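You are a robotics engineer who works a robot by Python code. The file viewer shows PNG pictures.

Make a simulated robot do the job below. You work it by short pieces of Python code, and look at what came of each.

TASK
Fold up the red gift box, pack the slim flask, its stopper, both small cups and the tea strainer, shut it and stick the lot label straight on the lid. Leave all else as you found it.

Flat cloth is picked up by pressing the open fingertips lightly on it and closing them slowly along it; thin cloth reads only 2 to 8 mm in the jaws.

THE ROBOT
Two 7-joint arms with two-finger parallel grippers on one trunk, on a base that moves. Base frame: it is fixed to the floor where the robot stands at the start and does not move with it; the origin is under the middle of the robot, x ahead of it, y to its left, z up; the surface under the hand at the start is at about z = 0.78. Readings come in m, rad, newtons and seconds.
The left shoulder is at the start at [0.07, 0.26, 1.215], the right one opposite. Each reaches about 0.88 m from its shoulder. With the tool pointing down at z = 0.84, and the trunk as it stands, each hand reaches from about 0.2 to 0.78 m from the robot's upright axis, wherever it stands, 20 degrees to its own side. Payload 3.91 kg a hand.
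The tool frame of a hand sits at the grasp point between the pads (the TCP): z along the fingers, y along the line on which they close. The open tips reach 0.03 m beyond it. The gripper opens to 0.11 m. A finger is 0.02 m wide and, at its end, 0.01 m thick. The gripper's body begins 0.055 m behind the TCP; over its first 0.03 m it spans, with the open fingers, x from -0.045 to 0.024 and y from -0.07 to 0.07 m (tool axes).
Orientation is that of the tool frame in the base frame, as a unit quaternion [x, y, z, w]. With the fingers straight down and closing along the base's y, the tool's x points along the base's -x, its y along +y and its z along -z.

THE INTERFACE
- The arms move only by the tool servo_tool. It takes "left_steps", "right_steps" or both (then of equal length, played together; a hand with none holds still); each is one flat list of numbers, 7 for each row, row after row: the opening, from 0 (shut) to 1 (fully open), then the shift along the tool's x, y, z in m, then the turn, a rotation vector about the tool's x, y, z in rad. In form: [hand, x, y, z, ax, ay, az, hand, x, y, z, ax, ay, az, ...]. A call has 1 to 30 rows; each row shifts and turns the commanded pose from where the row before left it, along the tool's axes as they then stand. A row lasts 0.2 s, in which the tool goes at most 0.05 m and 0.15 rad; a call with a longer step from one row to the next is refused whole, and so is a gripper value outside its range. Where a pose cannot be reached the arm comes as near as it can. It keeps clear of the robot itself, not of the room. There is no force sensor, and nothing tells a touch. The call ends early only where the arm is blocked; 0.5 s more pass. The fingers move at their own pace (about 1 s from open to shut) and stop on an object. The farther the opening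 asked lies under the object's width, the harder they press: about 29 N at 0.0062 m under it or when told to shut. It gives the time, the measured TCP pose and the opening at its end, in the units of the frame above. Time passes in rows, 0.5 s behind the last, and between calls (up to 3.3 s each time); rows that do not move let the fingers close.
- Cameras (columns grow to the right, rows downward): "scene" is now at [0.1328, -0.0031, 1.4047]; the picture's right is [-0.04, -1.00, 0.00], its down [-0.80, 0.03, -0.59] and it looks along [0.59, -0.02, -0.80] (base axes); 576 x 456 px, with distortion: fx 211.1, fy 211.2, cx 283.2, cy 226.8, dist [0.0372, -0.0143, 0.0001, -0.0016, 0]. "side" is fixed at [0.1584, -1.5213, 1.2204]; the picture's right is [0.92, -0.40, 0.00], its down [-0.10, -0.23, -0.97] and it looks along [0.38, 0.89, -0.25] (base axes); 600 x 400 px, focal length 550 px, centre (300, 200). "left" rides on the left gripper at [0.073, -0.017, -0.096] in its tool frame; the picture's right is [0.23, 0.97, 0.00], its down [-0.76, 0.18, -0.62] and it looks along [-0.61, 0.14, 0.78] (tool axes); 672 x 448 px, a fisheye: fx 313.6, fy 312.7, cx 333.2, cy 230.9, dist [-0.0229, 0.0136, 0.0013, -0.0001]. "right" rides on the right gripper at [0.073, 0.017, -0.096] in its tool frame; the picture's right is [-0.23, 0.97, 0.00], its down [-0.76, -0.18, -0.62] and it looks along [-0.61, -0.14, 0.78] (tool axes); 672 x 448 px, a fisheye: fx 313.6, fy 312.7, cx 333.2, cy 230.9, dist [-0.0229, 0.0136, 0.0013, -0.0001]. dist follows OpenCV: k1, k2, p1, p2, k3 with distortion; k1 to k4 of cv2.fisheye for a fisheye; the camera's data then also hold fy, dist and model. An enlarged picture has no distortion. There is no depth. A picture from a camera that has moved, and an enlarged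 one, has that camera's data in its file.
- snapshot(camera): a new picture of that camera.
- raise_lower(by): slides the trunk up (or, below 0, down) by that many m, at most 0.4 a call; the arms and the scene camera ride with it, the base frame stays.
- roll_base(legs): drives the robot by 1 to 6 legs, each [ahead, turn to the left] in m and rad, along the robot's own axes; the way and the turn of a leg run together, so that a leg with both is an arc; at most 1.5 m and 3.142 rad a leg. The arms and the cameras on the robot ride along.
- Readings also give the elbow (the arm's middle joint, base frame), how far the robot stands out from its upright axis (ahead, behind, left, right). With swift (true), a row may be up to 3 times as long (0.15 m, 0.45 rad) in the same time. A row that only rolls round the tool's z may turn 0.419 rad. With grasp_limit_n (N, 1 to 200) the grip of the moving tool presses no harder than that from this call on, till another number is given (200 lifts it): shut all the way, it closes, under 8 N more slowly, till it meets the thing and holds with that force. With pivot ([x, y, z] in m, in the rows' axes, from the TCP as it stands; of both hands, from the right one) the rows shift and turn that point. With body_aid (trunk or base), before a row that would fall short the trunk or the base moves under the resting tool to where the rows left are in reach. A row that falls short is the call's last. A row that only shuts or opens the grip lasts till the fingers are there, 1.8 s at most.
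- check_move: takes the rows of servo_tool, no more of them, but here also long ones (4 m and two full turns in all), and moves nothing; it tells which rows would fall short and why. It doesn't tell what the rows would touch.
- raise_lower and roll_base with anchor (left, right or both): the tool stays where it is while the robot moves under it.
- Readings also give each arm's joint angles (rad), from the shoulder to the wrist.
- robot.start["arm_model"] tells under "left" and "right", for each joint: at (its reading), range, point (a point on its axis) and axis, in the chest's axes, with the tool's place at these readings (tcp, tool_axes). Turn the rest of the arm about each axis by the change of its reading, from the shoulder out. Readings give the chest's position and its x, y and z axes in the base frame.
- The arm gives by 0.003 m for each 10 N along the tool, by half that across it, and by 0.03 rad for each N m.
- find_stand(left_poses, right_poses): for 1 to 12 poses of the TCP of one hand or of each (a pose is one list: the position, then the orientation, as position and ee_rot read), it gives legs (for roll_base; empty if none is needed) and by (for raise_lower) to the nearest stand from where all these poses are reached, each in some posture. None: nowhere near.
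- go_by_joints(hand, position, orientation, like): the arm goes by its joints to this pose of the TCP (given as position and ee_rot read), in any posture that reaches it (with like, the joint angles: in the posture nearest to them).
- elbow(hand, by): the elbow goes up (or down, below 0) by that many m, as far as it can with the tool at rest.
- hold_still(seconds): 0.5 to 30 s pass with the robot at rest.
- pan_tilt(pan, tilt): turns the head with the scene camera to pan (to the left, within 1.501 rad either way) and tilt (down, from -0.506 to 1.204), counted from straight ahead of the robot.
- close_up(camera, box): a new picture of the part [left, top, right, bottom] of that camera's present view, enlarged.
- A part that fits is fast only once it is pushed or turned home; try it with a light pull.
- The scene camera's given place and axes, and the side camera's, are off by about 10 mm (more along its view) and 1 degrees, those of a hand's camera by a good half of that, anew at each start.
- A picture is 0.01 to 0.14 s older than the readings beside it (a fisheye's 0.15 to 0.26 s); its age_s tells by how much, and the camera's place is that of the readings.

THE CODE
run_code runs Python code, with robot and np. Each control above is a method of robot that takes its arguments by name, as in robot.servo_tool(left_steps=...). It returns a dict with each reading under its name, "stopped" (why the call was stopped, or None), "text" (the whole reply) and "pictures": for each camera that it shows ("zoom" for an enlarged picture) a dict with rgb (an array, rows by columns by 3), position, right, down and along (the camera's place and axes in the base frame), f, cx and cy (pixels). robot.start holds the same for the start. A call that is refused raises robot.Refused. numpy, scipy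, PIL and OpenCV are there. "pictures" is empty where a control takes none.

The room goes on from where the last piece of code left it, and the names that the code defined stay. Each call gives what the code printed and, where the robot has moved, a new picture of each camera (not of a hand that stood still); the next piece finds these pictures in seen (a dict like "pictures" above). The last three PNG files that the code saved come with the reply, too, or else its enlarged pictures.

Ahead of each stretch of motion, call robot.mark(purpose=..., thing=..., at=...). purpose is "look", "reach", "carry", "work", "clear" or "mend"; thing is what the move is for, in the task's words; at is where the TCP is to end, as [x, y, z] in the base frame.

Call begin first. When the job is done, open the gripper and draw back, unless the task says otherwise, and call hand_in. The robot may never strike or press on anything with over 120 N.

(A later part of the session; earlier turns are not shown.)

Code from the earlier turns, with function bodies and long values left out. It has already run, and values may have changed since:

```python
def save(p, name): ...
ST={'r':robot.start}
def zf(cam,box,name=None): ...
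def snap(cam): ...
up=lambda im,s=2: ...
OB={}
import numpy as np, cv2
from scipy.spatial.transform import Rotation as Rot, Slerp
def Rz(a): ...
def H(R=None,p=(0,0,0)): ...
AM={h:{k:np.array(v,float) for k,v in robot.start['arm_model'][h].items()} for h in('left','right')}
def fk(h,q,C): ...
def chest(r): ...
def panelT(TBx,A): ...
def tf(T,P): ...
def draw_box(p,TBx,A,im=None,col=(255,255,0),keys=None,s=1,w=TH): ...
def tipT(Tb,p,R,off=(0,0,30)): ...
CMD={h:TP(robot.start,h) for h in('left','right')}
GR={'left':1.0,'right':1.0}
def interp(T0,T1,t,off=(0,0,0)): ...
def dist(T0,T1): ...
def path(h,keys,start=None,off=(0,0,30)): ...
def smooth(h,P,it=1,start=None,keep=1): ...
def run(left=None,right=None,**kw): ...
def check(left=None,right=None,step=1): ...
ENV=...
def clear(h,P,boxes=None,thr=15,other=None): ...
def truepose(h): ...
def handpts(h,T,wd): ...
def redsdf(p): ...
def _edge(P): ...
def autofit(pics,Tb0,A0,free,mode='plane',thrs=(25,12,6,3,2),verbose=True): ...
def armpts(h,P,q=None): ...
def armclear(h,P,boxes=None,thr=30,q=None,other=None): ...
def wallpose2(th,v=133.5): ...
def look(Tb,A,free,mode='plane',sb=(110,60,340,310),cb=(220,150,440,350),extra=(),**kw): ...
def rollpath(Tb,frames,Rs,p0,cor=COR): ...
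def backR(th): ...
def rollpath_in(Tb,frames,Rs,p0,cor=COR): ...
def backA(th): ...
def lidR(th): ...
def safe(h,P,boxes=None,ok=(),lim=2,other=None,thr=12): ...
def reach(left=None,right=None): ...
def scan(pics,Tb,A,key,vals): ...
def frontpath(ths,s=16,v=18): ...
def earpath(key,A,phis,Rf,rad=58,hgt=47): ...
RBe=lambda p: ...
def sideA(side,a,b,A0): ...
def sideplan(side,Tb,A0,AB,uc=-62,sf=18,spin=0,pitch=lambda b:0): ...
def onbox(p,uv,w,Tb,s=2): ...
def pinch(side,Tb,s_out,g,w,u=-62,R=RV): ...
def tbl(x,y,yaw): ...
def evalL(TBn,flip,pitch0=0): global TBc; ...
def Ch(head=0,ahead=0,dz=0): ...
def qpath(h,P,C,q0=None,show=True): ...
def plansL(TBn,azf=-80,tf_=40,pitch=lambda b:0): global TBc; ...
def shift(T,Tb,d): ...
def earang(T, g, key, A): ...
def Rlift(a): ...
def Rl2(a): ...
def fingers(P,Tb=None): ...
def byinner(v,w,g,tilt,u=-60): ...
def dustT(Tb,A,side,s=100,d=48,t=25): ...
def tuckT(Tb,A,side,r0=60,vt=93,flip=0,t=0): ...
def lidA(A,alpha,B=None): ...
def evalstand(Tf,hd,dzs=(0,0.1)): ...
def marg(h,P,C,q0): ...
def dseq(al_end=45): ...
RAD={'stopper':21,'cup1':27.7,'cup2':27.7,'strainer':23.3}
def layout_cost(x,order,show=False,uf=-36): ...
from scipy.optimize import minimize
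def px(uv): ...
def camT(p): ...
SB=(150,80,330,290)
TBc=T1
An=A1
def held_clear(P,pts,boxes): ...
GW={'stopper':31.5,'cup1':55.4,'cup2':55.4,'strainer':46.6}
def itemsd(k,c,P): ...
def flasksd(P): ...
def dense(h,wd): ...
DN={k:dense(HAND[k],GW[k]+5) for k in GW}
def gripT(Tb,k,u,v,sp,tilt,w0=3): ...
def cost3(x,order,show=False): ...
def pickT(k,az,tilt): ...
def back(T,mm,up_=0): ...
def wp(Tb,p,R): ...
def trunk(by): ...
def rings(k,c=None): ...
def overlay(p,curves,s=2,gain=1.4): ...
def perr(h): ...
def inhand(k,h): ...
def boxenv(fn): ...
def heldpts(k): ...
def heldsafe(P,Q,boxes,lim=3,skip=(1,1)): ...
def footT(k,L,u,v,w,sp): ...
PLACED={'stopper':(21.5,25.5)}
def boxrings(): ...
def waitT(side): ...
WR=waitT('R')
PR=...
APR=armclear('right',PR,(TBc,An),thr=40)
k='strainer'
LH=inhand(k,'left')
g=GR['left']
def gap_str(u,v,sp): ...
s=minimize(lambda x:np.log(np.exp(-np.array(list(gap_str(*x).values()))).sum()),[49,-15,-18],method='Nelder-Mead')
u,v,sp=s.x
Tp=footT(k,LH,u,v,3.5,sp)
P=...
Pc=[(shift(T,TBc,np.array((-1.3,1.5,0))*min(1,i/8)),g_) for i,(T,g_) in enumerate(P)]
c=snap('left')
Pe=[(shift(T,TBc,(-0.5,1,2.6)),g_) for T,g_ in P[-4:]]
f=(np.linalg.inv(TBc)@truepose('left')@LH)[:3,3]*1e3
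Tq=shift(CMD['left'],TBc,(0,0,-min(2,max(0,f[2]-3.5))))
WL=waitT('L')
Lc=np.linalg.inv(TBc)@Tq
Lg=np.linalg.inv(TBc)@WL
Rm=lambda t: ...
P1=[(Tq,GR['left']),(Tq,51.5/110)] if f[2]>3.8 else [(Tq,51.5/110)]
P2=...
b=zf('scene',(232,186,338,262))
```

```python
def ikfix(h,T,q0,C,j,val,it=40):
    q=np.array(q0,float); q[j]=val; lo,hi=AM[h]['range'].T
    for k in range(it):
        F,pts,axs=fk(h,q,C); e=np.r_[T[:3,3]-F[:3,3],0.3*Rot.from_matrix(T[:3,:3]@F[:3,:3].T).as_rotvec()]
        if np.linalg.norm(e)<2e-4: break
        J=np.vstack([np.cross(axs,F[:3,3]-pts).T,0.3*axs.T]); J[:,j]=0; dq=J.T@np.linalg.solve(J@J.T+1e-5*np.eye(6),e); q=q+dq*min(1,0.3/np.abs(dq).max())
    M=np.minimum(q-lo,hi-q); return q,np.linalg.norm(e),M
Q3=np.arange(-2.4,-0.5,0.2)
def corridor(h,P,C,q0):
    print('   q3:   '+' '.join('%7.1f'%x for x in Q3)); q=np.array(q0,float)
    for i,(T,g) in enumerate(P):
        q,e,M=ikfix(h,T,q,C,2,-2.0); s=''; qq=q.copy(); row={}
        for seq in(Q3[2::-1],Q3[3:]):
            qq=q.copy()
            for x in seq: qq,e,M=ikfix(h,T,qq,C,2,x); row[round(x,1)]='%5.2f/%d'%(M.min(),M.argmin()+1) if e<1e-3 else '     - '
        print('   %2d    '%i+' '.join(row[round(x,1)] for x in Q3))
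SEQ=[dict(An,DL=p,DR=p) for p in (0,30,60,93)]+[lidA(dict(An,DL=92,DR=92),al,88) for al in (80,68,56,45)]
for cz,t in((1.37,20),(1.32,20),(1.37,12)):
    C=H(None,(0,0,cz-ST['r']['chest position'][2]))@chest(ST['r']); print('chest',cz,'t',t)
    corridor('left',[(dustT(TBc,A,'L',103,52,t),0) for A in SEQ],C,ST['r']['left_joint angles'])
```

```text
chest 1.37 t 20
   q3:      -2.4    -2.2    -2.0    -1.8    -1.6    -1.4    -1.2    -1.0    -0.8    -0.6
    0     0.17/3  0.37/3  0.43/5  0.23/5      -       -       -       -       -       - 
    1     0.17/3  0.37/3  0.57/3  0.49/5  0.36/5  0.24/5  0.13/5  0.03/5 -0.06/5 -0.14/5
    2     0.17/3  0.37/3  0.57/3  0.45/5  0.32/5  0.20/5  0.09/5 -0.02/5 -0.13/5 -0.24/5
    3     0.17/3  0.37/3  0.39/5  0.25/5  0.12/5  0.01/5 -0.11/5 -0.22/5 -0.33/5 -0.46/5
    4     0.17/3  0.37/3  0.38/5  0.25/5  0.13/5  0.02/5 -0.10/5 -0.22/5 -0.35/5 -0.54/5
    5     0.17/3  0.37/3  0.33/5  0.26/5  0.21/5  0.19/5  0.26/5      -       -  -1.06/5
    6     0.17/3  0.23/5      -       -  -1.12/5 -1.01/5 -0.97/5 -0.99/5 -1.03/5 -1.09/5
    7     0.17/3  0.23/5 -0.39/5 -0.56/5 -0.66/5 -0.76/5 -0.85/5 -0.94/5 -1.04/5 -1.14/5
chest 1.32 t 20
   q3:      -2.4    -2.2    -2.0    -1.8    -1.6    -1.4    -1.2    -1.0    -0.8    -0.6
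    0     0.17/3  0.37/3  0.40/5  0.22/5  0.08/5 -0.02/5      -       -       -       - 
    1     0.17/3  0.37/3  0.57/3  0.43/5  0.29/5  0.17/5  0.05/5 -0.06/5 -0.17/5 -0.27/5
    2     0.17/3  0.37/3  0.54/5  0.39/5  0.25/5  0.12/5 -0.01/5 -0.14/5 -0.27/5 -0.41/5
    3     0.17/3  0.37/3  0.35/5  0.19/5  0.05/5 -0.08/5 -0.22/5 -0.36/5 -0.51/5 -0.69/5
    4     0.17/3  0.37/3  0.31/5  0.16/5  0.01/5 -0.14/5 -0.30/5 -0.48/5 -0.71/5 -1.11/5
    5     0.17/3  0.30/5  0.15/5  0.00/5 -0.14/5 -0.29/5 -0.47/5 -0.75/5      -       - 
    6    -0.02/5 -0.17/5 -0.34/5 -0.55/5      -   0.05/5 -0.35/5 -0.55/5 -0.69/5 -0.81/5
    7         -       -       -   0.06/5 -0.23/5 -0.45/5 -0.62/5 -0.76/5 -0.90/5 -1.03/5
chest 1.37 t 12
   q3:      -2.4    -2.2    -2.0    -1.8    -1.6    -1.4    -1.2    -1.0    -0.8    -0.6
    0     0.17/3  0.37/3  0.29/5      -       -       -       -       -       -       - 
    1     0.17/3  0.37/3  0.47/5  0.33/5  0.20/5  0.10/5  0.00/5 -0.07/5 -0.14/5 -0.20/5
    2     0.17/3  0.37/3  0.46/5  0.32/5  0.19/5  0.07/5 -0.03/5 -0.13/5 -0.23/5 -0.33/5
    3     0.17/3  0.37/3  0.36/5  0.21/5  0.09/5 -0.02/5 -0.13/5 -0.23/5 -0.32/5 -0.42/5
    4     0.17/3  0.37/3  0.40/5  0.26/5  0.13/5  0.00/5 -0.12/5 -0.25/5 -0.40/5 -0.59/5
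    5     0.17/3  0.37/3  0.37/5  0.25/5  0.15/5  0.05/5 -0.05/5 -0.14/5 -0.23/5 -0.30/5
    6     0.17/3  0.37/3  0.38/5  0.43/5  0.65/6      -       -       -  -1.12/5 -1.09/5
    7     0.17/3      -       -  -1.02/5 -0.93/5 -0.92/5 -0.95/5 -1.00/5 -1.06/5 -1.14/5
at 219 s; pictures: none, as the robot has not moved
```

```python
def sync(hs=('left','right')):
    for h in hs:
        T=truepose(h); print(h,'resync',np.round((T[:3,3]-CMD[h][:3,3])*1e3,1),np.round(np.degrees(dist(T,CMD[h])[1]),2)); CMD[h]=T
for h in CMD: safe(h,[(H(None,(0,0,z))@CMD[h],GR[h]) for z in np.linspace(0,0.17,12)],(TBc,An),thr=40,lim=12); armclear(h,[(CMD[h],0)],(TBc,An),thr=80)
robot.mark(purpose='reach',thing='red gift box: side flaps of the lid',at=list(map(float,dustT(TBc,An,'L',104,55,14)[:3,3])))
r=trunk(0.16); sync()
T1,A1,a,b=look(TBc,An,['B'],thrs=(6,3,2),sb=SB,cb=(200,160,370,310))
```

```text
left gaps: {}
left arm gaps {} max ik err 0.0000 q end [ 1.84  0.66 -2.16  1.71 -0.79  0.3  -1.72] q range [ 1.84  0.66 -2.16  1.71 -0.79  0.3  -1.72] [ 1.84  0.66 -2.16  1.71 -0.79  0.3  -1.72]
right gaps: {}
right arm gaps {} max ik err 0.0000 q end [ 1.83  0.7  -2.14  1.69 -0.83  0.31 -1.77] q range [ 1.83  0.7  -2.14  1.69 -0.83  0.31 -1.77] [ 1.83  0.7  -2.14  1.69 -0.83  0.31 -1.77]
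moved [array([ -1.1,  -0.3, 157.3]), array([  1.6,  -0.4, 158.5])]
t=221.3 stopped=None chest z 1.373
 left pos [0.6022 0.0599 1.0886] err(mm) [ 0.3 -2.4 -4.2] rot(deg) [-0.3 -0.2 -0.1] w 0.0326 q [ 1.84  0.65 -2.19  1.71 -0.75  0.29 -1.71] elbow [0.5  0.34 1.44]
 right pos [ 0.461  -0.4067  1.0936] err(mm) [3.2 0.2 0.8] rot(deg) [0.1 0.1 0.4] w 0.0332 q [ 1.83  0.69 -2.16  1.69 -0.81  0.32 -1.77] elbow [ 0.21 -0.57  1.44]
left resync [ 0.4 -1.6 -5.1] 0.38
right resync [1.9 1.  1.9] 0.19
n 585 rms 1.20 table frame [158.8  -0.5 778.8] ypr [-27.22   0.     0.  ] {'B': 85.3, 'lid': 0.2, 'F': 86.0, 'FR': 90.0, 'BR': 90.0, 'SR': 90.0, 'MR': 90.0, 'IR': 90.0, 'FL': 90.0, 'BL': 90.0, 'SL': 90.0, 'ML': 90.0, 'IL': 90.0}
at 221 s; pictures: scene, right, left, side, a.png, b.png
```

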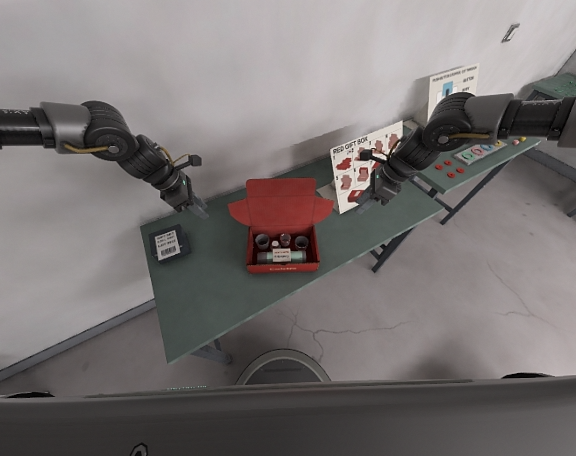

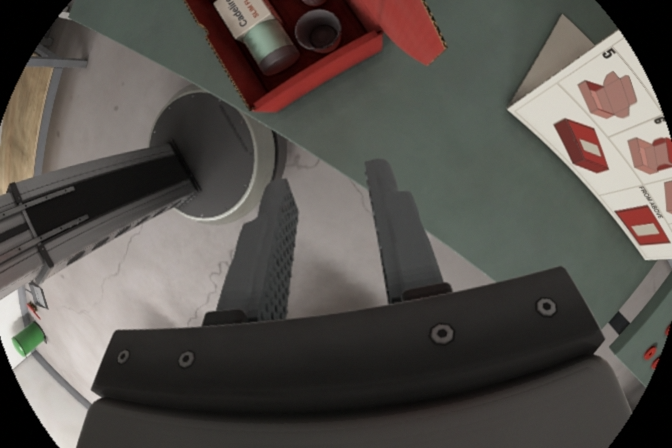

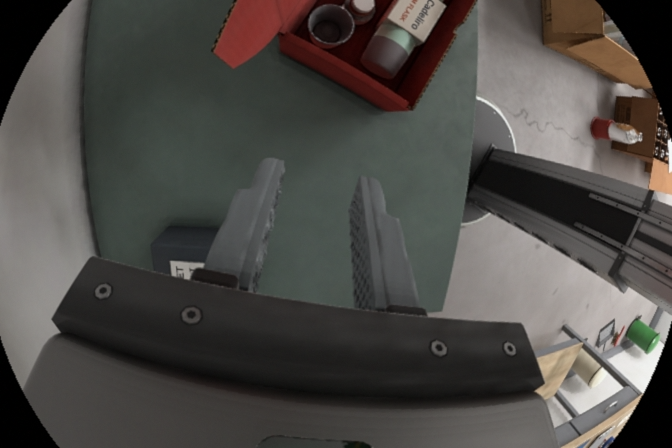

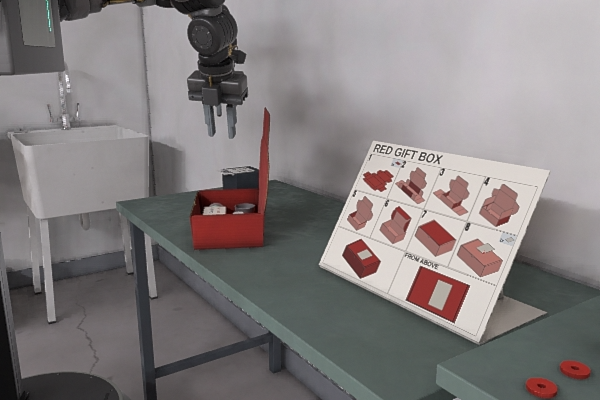

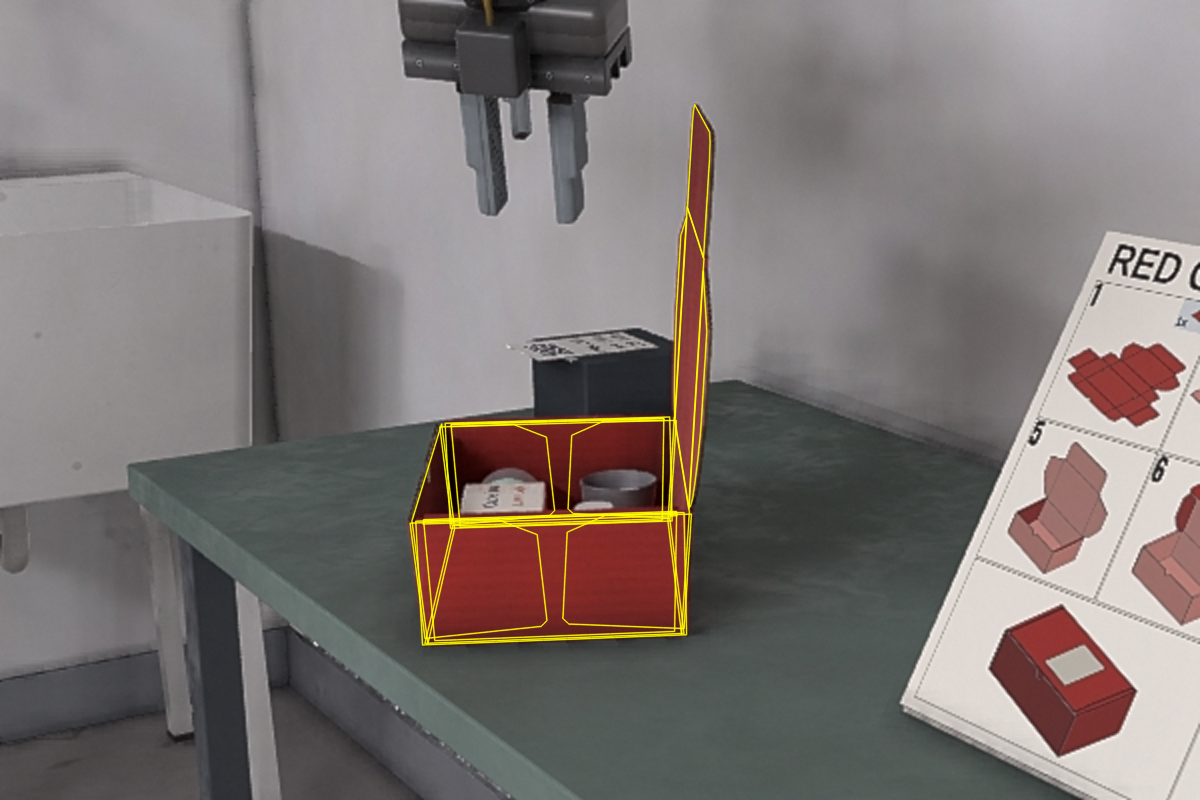

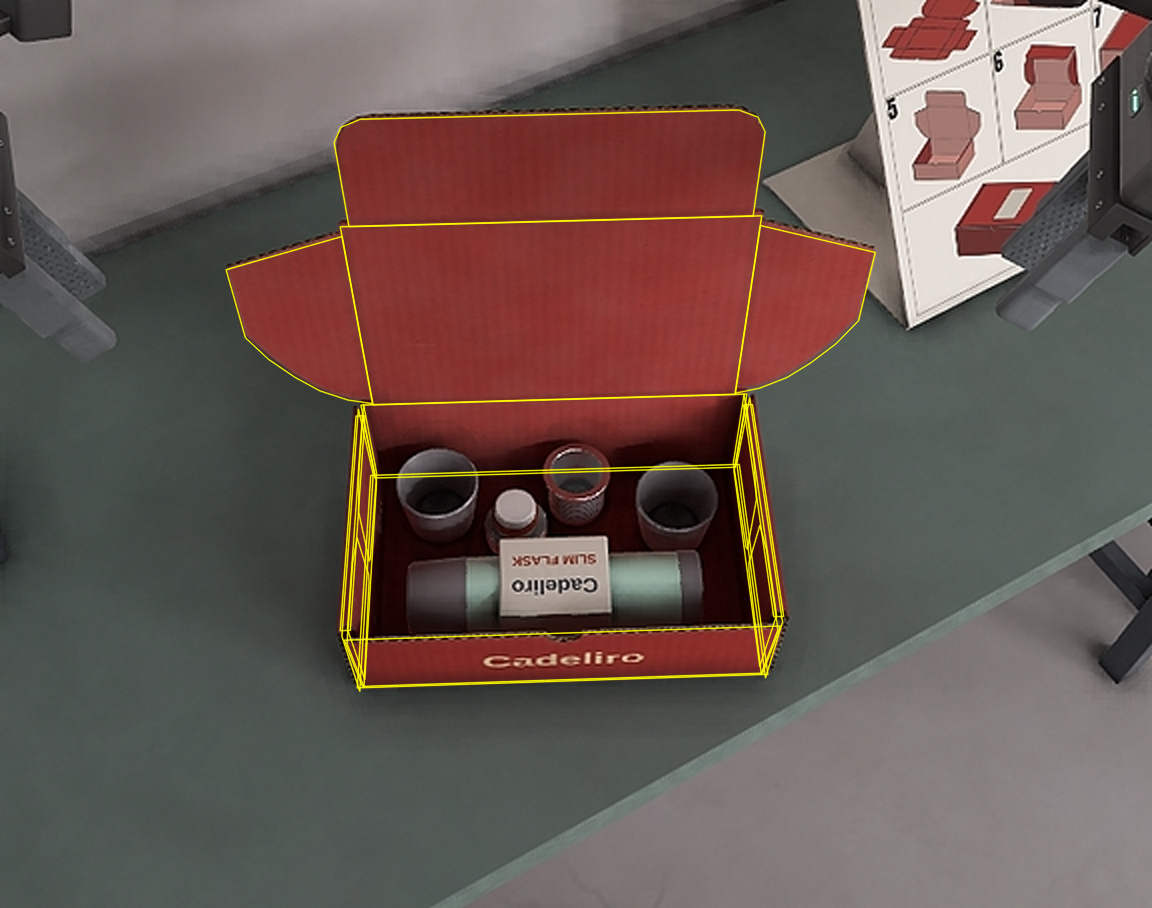

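```python
TBc=T1; An=A1
for k in list(PLACED): ENV[k]=boxenv((lambda k: lambda P: itemsd(k,PLACED[k],P))(k))
ENV['flask']=boxenv(flasksd)
DP=dict(s=104,d=55,t=14); SD={'left':'L','right':'R'}
def foldseq(al_end=50,ph=95):
    S=[dict(An,DL=p,DR=p) for p in np.linspace(0,ph,13)[1:]]
    al0=180-An['B']-An['lid']
    for al in np.linspace(al0,al_end,8)[1:]: S.append(lidA(dict(An,DL=ph,DR=ph),al,min(90,An['B']+(al0-al)*0.8)))
    return S
FS=foldseq(); AP={}; FP={}
for h,sd in SD.items():
    G=dustT(TBc,An,sd,**DP); sv=1 if sd=='L' else -1
    AP[h]=smooth(h,path(h,[(shift(back(G,78),TBc,(-22,sv*22,0)),0.3,-3),(back(G,44),0.28,-2)]))
    FP[h]=[(dustT(TBc,A,sd,**DP),0) for A in FS]
    safe(h,AP[h],(TBc,An),thr=25); clear(h,[(back(G,x),0.26) for x in(30,15,0)],(TBc,An),20)
for h in SD:
    o='left' if h=='right' else 'right'
    clear(h,[(T,3/110) for T,_ in FP[h]],[(TBc,A) for A in FS],20,other=FP[o])
    APo=armpts(o,AP[o]+FP[o]); armclear(h,AP[h]+FP[h],[(TBc,An)]*len(AP[h])+[(TBc,A) for A in FS],thr=60,other=APo)
G={h:dustT(TBc,An,SD[h],**DP) for h in SD}
check(AP['left']+[(G['left'],0)]+FP['left'],AP['right']+[(G['right'],0)]+FP['right'])
```

```text
left gaps: {'f+/DL': (19.8, 4), 'f-/DL': (19.8, 4)}
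left gaps: {'f+/DL': (12.8, 2), 'f-/DL': (12.8, 2), 'cam/T': (15.5, 2)}
right gaps: {'f+/DR': (19.8, 4), 'f-/DR': (19.8, 4)}
right gaps: {'f+/DR': (12.8, 2), 'f-/DR': (12.8, 2), 'cam/T': (15.5, 2)}
left gaps: {'f+/DL': (-0.0, 18), 'f-/DL': (-0.0, 18), 'cam/T': (16.1, 0)}
left arm gaps {} max ik err 0.0000 q end [ 1.18  0.18 -2.07  1.77 -1.17 -1.43  0.17] q range [ 1.18  0.18 -2.29  0.91 -1.26 -1.43 -2.21] [ 1.81  0.55 -1.79  1.81 -0.79  0.69  0.17]
right gaps: {'f+/DR': (-0.0, 18), 'f-/DR': (-0.0, 18), 'cam/T': (16.1, 0)}
right arm gaps {} max ik err 0.0000 q end [ 1.21  0.23 -2.12  1.81 -1.01 -1.43  0.05] q range [ 1.21  0.21 -2.28  0.9  -1.26 -1.43 -2.26] [ 1.8   0.59 -1.78  1.83 -0.84  0.69  0.06]
25 rows: every row is in reach
at 221 s; pictures: scene, side
```

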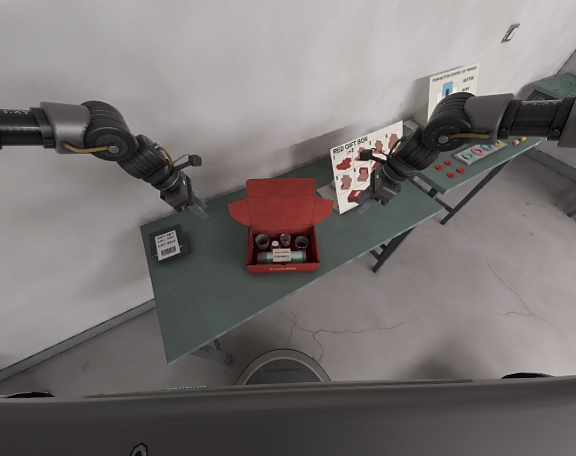

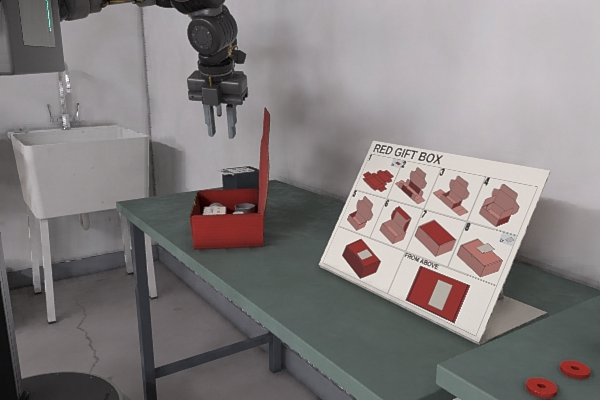

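```python
PP={h:AP[h]+[(back(G[h],20),0.24),(G[h],0.2)] for h in SD}
r=run(PP['left'],PP['right'])
ims=[]
for h,sd in SD.items():
    c=snap(h); ims.append(draw_box(c,TBc,An,s=2,keys=['D'+sd,'T','lid'])[0:620,300:1000])
    print(h,np.round(perr(h)*1e3,1),'tips in flap',np.round(tf(np.linalg.inv(panelT(TBc,An)['D'+sd])@truepose(h),[0,0,.03])*1e3,1))
save(np.hstack(ims),'a.png')
a=zf('side',(235,90,305,215)); save(draw_box(a,TBc,An,s=2,keys=['DR','DL']),'b.png')
```

```text
t=223.3 stopped=None chest z 1.373
 left pos [ 0.6808 -0.0233  0.9946] err(mm) [-0.2  1.9  0.9] rot(deg) [-0.1  0.  -0. ] w 0.0224 q [ 1.55  0.16 -2.24  0.82 -0.88  0.65 -2.27] elbow [0.52 0.15 1.35]
 right pos [ 0.5715 -0.3773  0.9938] err(mm) [-1.3  0.2  0.1] rot(deg) [ 0.3 -0.1 -0. ] w 0.0223 q [ 1.56  0.18 -2.28  0.85 -0.83  0.66 -2.25] elbow [ 0.33 -0.42  1.35]
left [0.1 0.4 1.7] tips in flap [268.  177.3   1.7]
right [-1.1  0.9  2.8] tips in flap [ 269.  -176.3    2.9]
at 223 s; pictures: scene, right, left, side, a.png, b.png
```

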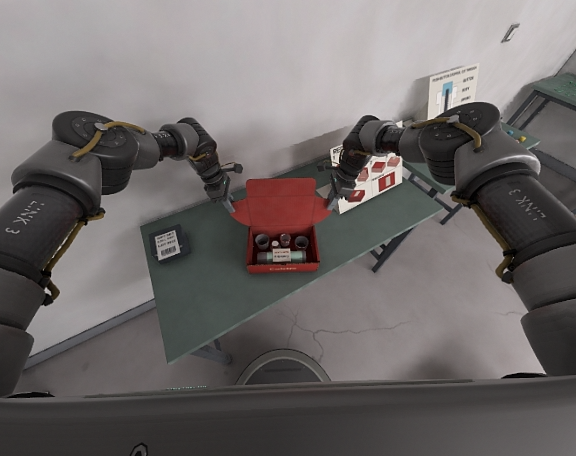

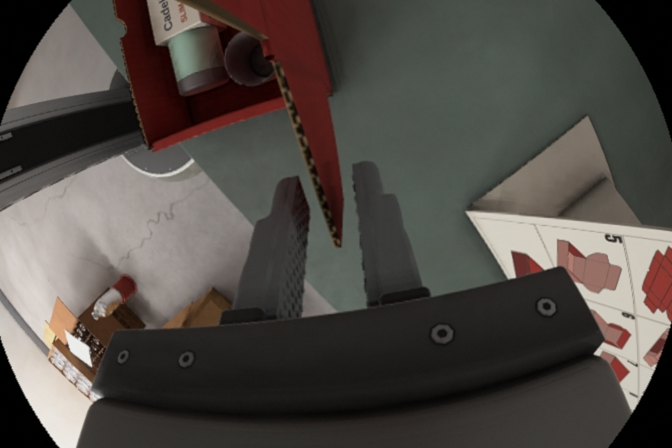

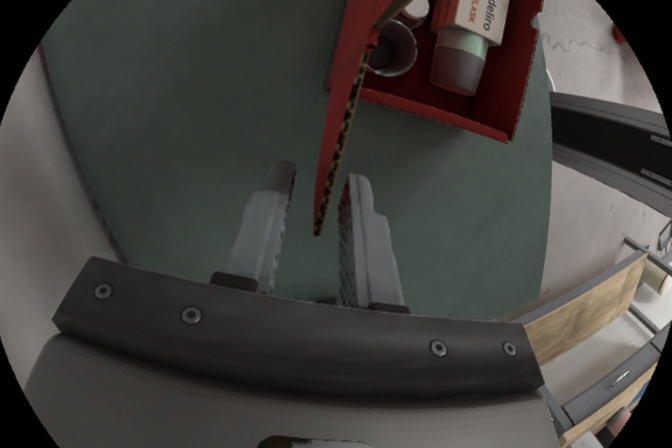

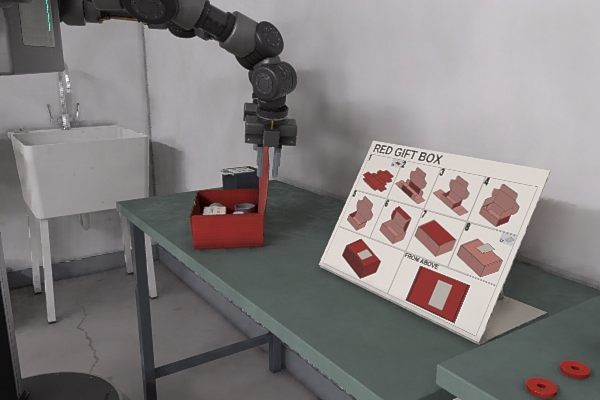

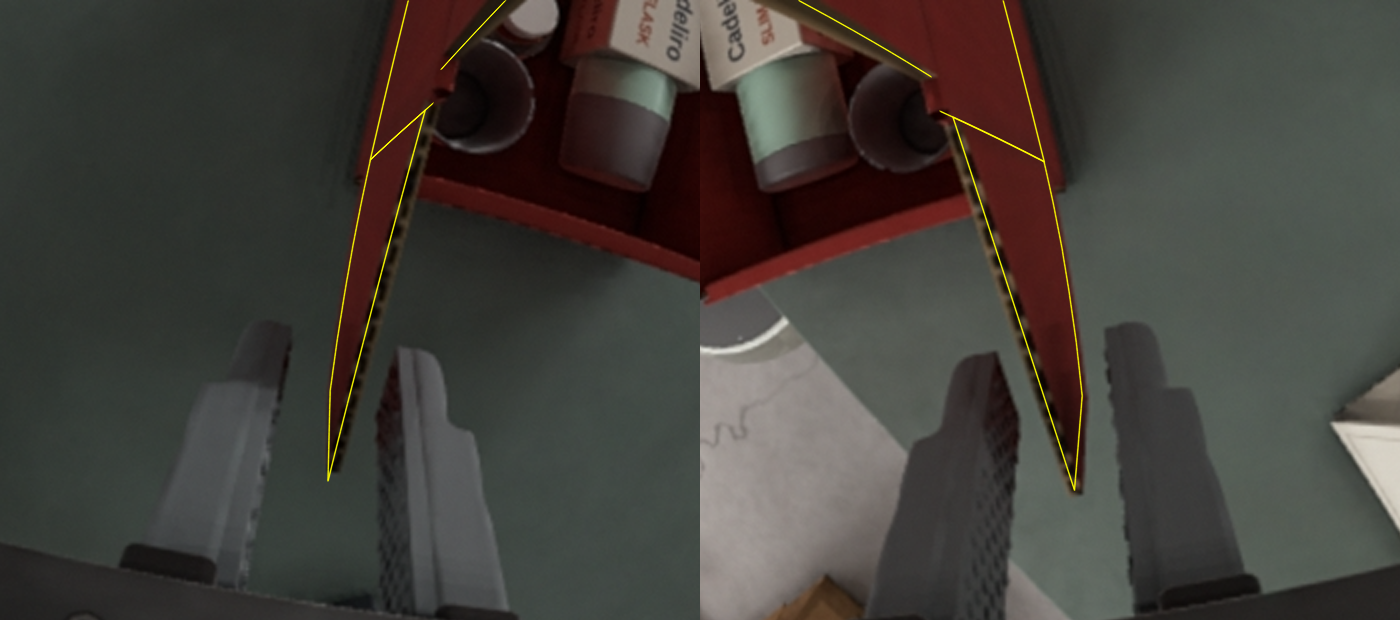

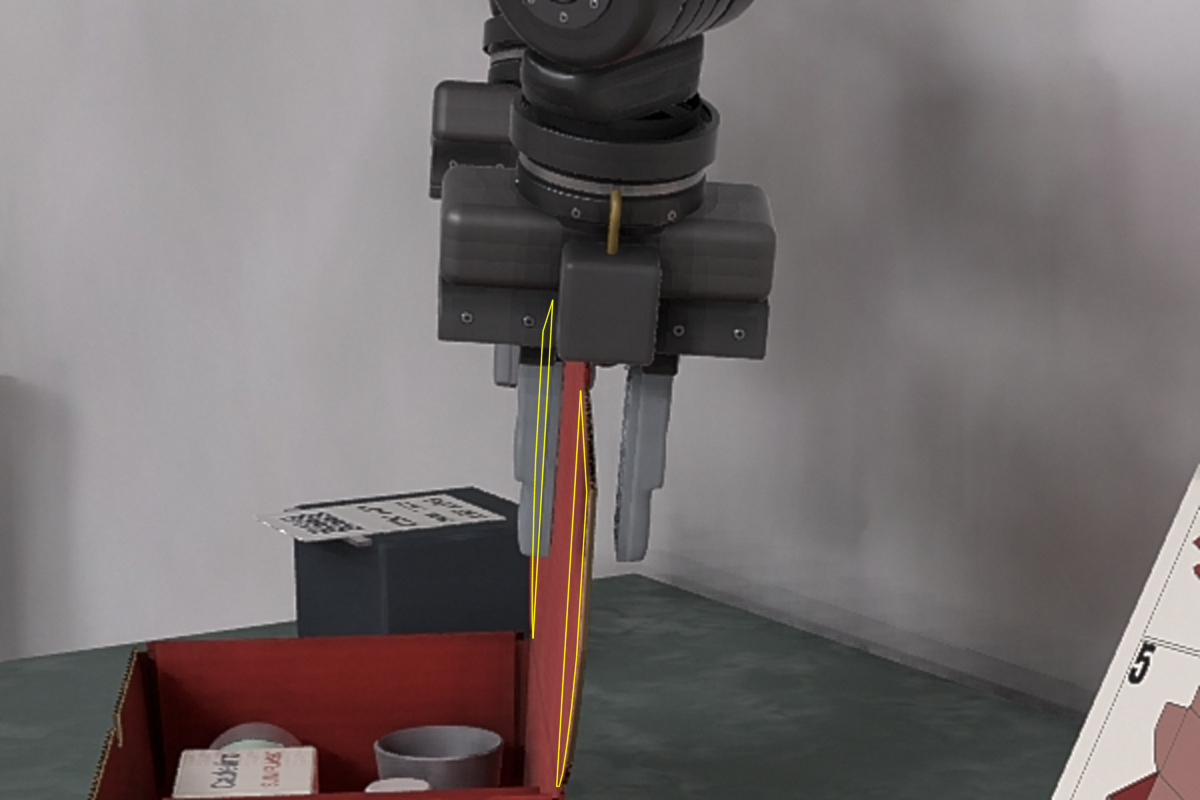

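```python
sync()
robot.mark(purpose='work',thing='red gift box: fold the side flaps in',at=list(map(float,FP['left'][11][0][:3,3])))
r=run([(G['left'],0.09),(G['left'],0.09),(G['left'],0)],[(G['right'],0.09),(G['right'],0.09),(G['right'],0)])
r=run(FP['left'][:6],FP['right'][:6])
a=zf('side',SB); b=zf('scene',(200,160,370,310)); save(draw_box(a,TBc,FS[5],s=2),'a.png'); save(draw_box(b,TBc,FS[5],s=2),'b.png')
```

```text
left resync [0.1 0.4 1.7] 0.29
right resync [-1.1  0.9  2.8] 0.38
t=224.4 stopped=None chest z 1.373
 left pos [ 0.6799 -0.025   0.9922] err(mm) [-1.1  0.2 -1.5] rot(deg) [ 0.4 -0.   0.3] w 0.0022 q [ 1.54  0.15 -2.25  0.81 -0.88  0.65 -2.26] elbow [0.51 0.15 1.34]
 right pos [ 0.5751 -0.3783  0.9918] err(mm) [ 2.3 -0.8 -1.9] rot(deg) [-0.2  0.3  0.1] w 0.0021 q [ 1.56  0.17 -2.3   0.82 -0.83  0.68 -2.26] elbow [ 0.34 -0.42  1.35]
t=226.1 stopped=None chest z 1.373
 left pos [ 0.6323 -0.0321  0.9975] err(mm) [ 1.  -1.   0.2] rot(deg) [ 0.5 -0.3  0.1] w 0.0022 q [ 1.5   0.34 -1.89  1.31 -1.03  0.03 -1.32] elbow [0.52 0.21 1.34]
 right pos [ 0.5362 -0.3461  0.995 ] err(mm) [ 1.2 -1.3 -2.3] rot(deg) [-0.4 -0.1  0.3] w 0.0021 q [ 1.52  0.37 -1.94  1.32 -0.99  0.05 -1.33] elbow [ 0.31 -0.48  1.35]
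at 226 s; pictures: scene, right, left, side, a.png, b.png
```

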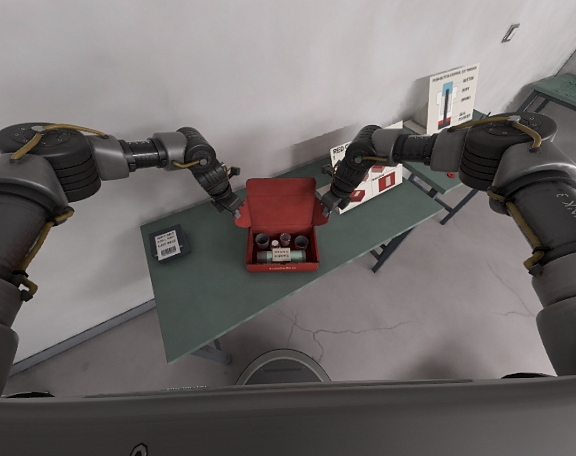

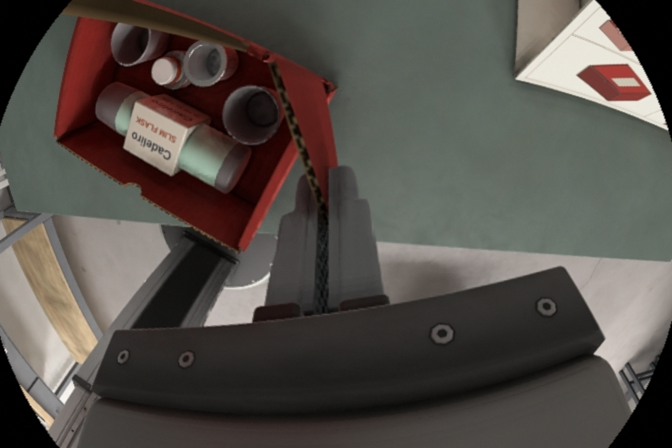

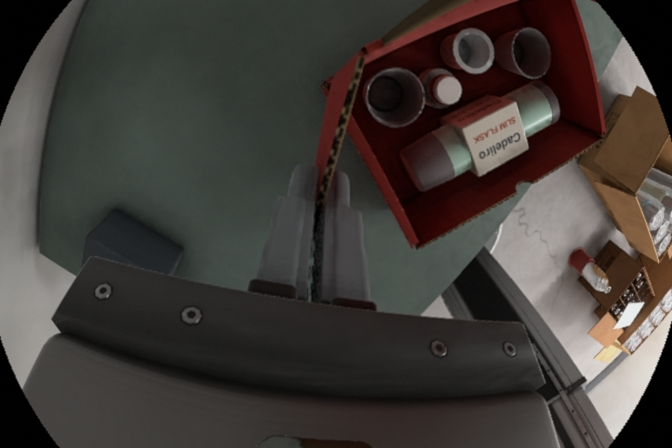

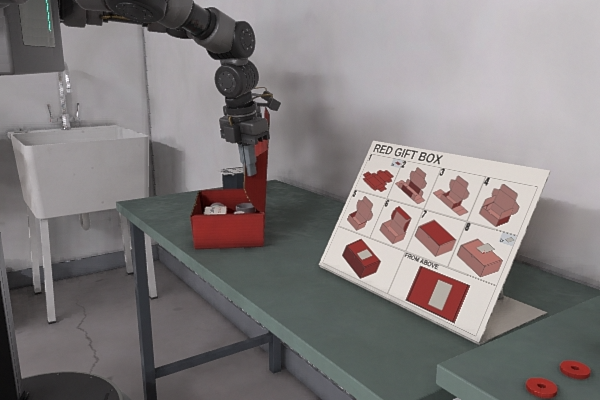

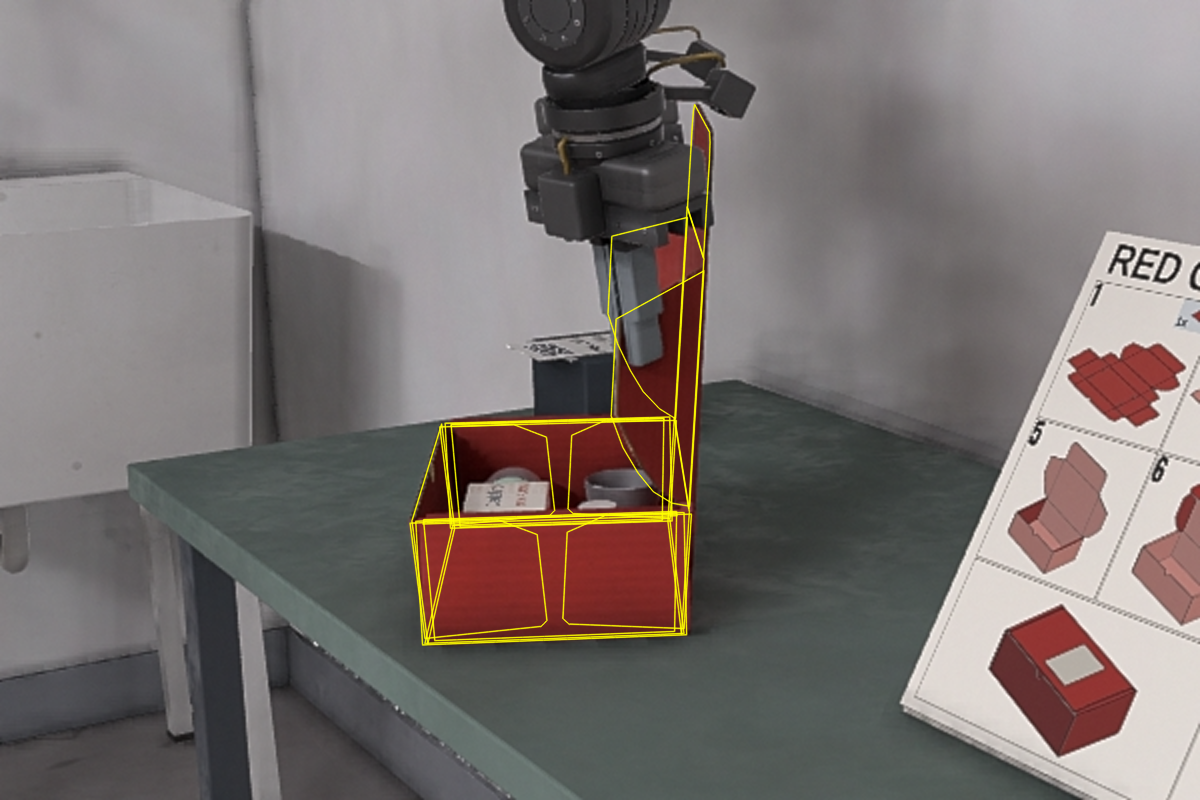

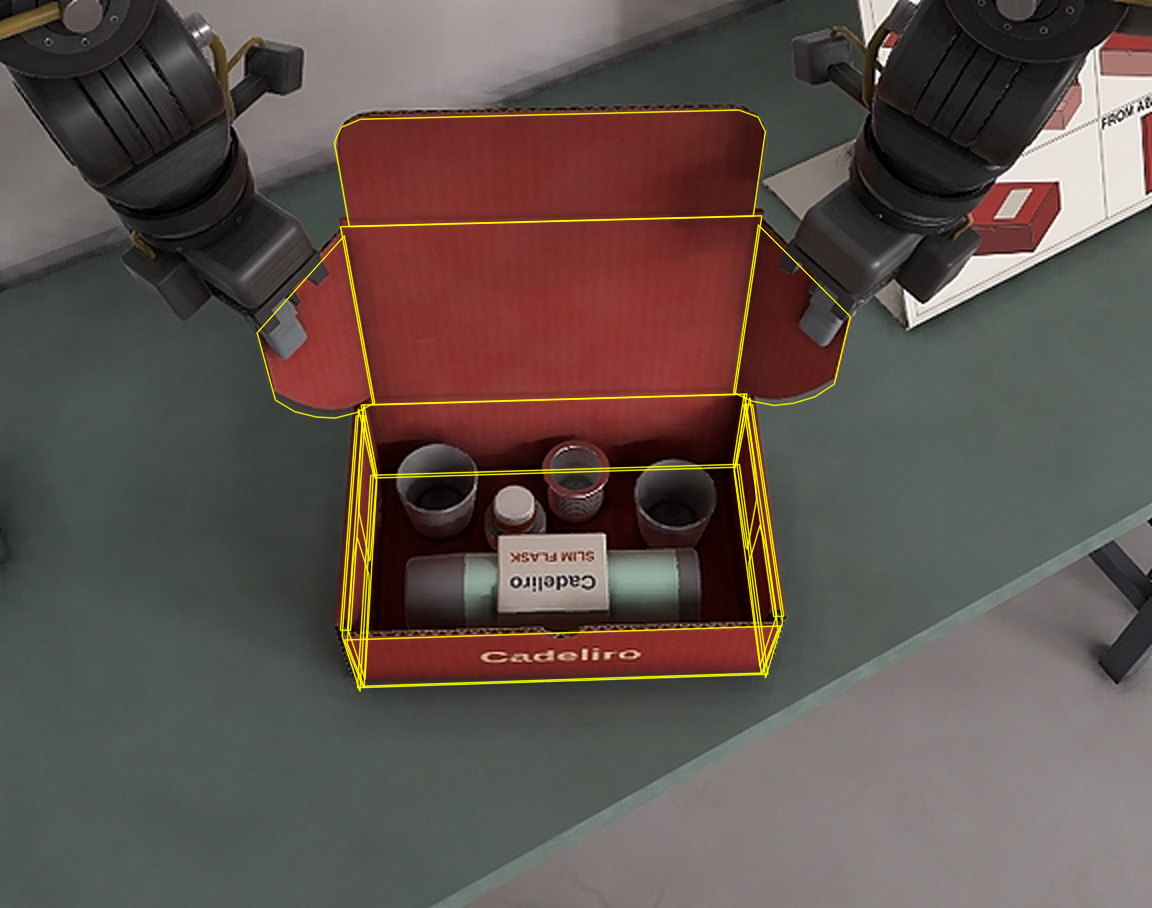

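```python
r=run(FP['left'][6:14],FP['right'][6:14]); print(FS[13]['B'],FS[13]['lid'])
a=zf('side',SB); b=zf('scene',(200,160,370,310))
Tx,Ax=autofit([a,b],TBc,FS[13],['B','lid'],'full',thrs=(6,3,2))
save(draw_box(a,Tx,Ax,s=2),'a.png'); save(draw_box(b,Tx,Ax,s=2),'b.png')
```

```text
t=228.2 stopped=None chest z 1.373
 left pos [ 0.5682 -0.0604  0.985 ] err(mm) [0.3 0.9 0.8] rot(deg) [0.3 0.3 0.1] w 0.0022 q [ 1.4   0.25 -1.8   1.62 -1.24 -0.56 -0.14] elbow [0.51 0.19 1.3 ]
 right pos [ 0.5003 -0.2867  0.9827] err(mm) [ 0.8 -2.5 -1.5] rot(deg) [-0.1  0.2  0.3] w 0.0021 q [ 1.42  0.3  -1.84  1.65 -1.2  -0.55 -0.16] elbow [ 0.31 -0.45  1.31]
90 8.224481998393216
n 507 rms 1.13 table frame [162.5  -0.9 782. ] ypr [-27.59  -2.     0.13] {'B': 90.5, 'lid': 6.4, 'F': 86.0, 'FR': 90.0, 'BR': 90.0, 'SR': 90.0, 'MR': 90.0, 'IR': 90.0, 'FL': 90.0, 'BL': 90.0, 'SL': 90.0, 'ML': 90.0, 'IL': 90.0, 'DL': 95.0, 'DR': 95.0}
at 228 s; pictures: scene, right, left, side, a.png, b.png
```

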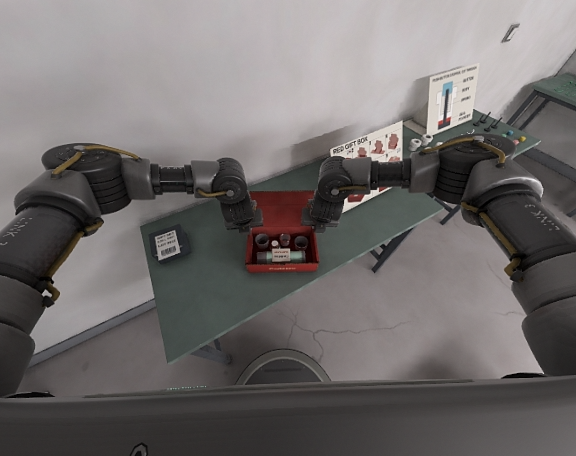

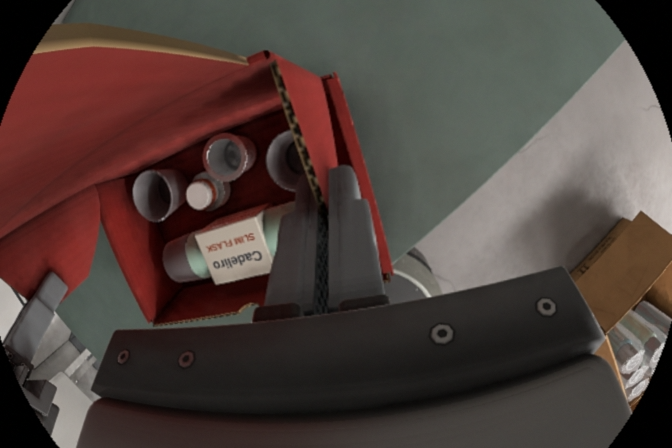

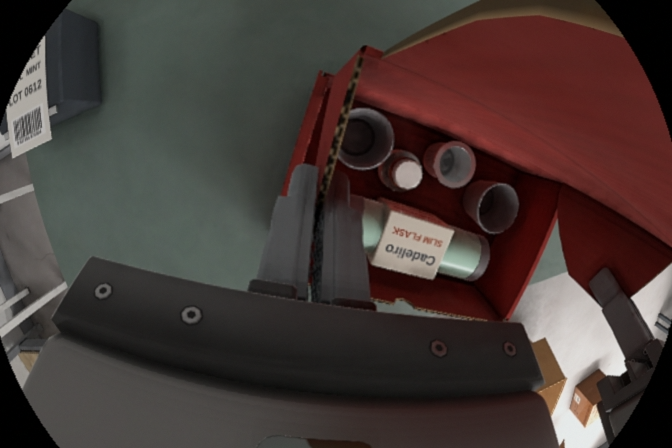

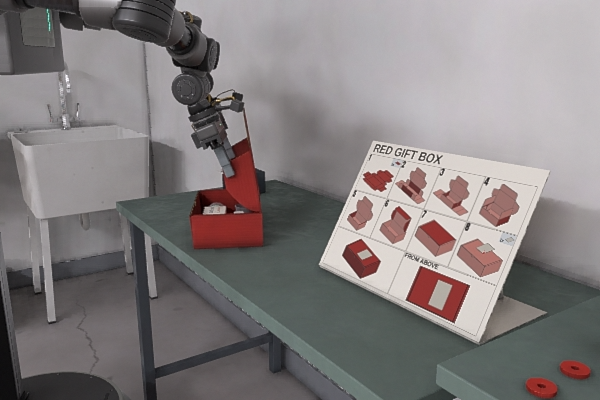

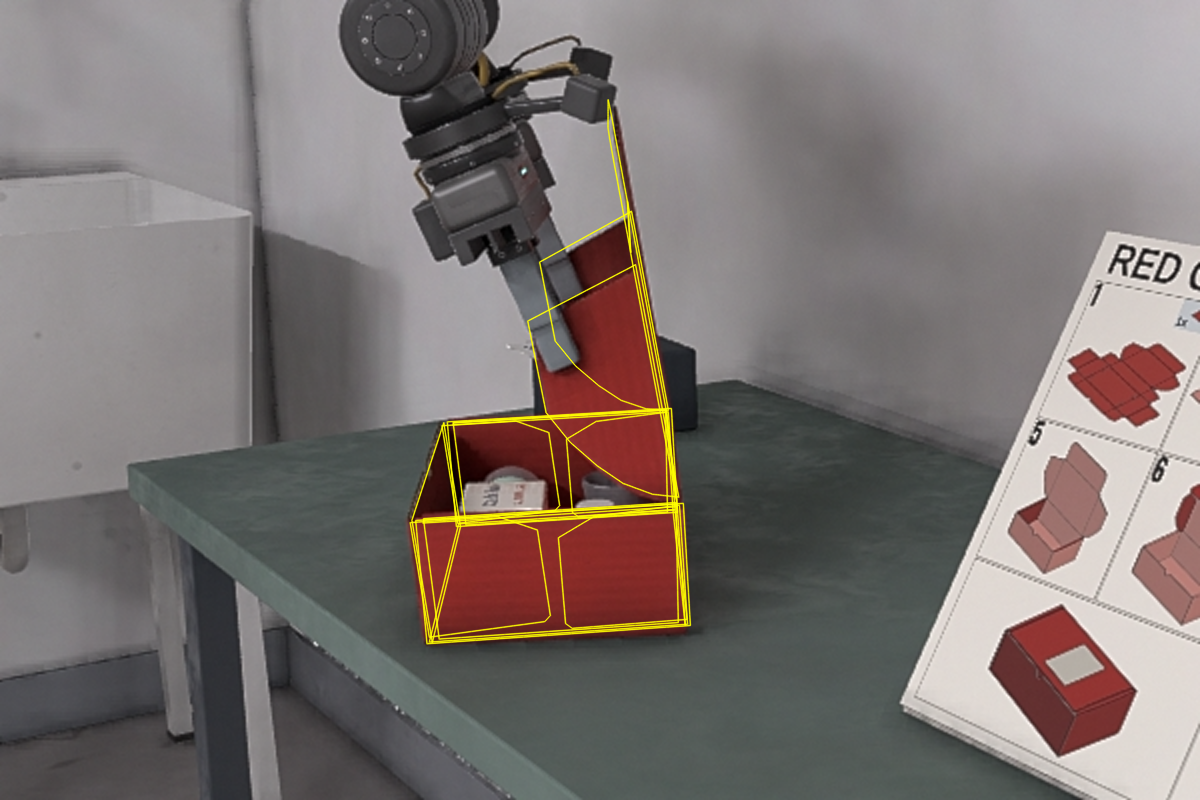

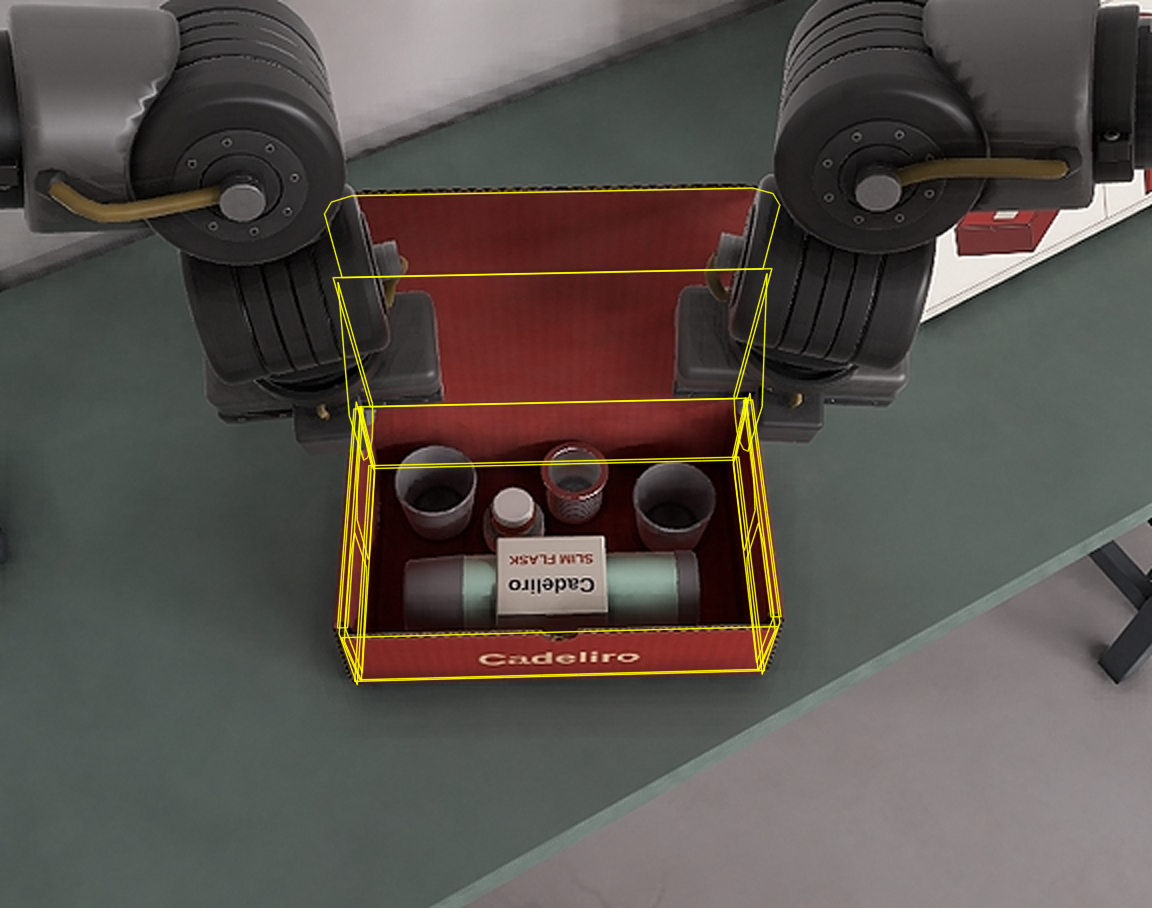

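```python
PP={h:[(shift(T,TBc,(0.5,0,-1.0)),g_) for T,g_ in FP[h][14:]] for h in SD}
robot.mark(purpose='work',thing='red gift box: tilt the lid so the side flaps enter',at=list(map(float,PP['left'][-1][0][:3,3])))
r=run(PP['left'],PP['right'])
a=zf('side',SB); b=zf('scene',(200,160,370,310))
Tx,Ax=autofit([a,b],TBc,FS[-1],['lid'],'plane',thrs=(12,6,3,2)); Tx2,Ax2=autofit([a,b],Tx,Ax,['B','lid'],'full',thrs=(4,3,2))
save(draw_box(a,Tx,Ax,s=2),'a.png'); save(draw_box(b,Tx,Ax,s=2),'b.png')
z=zf('side',(185,140,275,255)); save(np.clip(up(z['rgb'],2).astype(float)*1.6,0,255).astype(np.uint8),'z.png')
```

```text
t=229.7 stopped=None chest z 1.370
 left pos [ 0.5179 -0.0468  0.9234] err(mm) [-0.2 -0.8  1. ] rot(deg) [0.4 0.1 0.2] w 0.0022 q [ 1.16  0.18 -2.03  1.76 -1.26 -1.43  0.22] elbow [0.48 0.16 1.21]
 right pos [ 0.4507 -0.2708  0.9227] err(mm) [ 1.1 -1.9  0.3] rot(deg) [-0.3 -0.1  0.7] w 0.0021 q [ 1.24  0.22 -2.16  1.82 -0.98 -1.42  0.05] elbow [ 0.31 -0.43  1.23]
n 370 rms 0.97 table frame [161.2   1.4 778.8] ypr [-27.36   0.     0.  ] {'B': 90.0, 'lid': 40.7, 'F': 86.0, 'FR': 90.0, 'BR': 90.0, 'SR': 90.0, 'MR': 90.0, 'IR': 90.0, 'FL': 90.0, 'BL': 90.0, 'SL': 90.0, 'ML': 90.0, 'IL': 90.0, 'DL': 95.0, 'DR': 95.0}
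n 407 rms 0.94 table frame [162.3  -2.2 779.8] ypr [-27.38   0.02  -0.04] {'B': 92.2, 'lid': 38.3, 'F': 86.0, 'FR': 90.0, 'BR': 90.0, 'SR': 90.0, 'MR': 90.0, 'IR': 90.0, 'FL': 90.0, 'BL': 90.0, 'SL': 90.0, 'ML': 90.0, 'IL': 90.0, 'DL': 95.0, 'DR': 95.0}
at 230 s; pictures: scene, right, left, side, a.png, b.png, z.png
```

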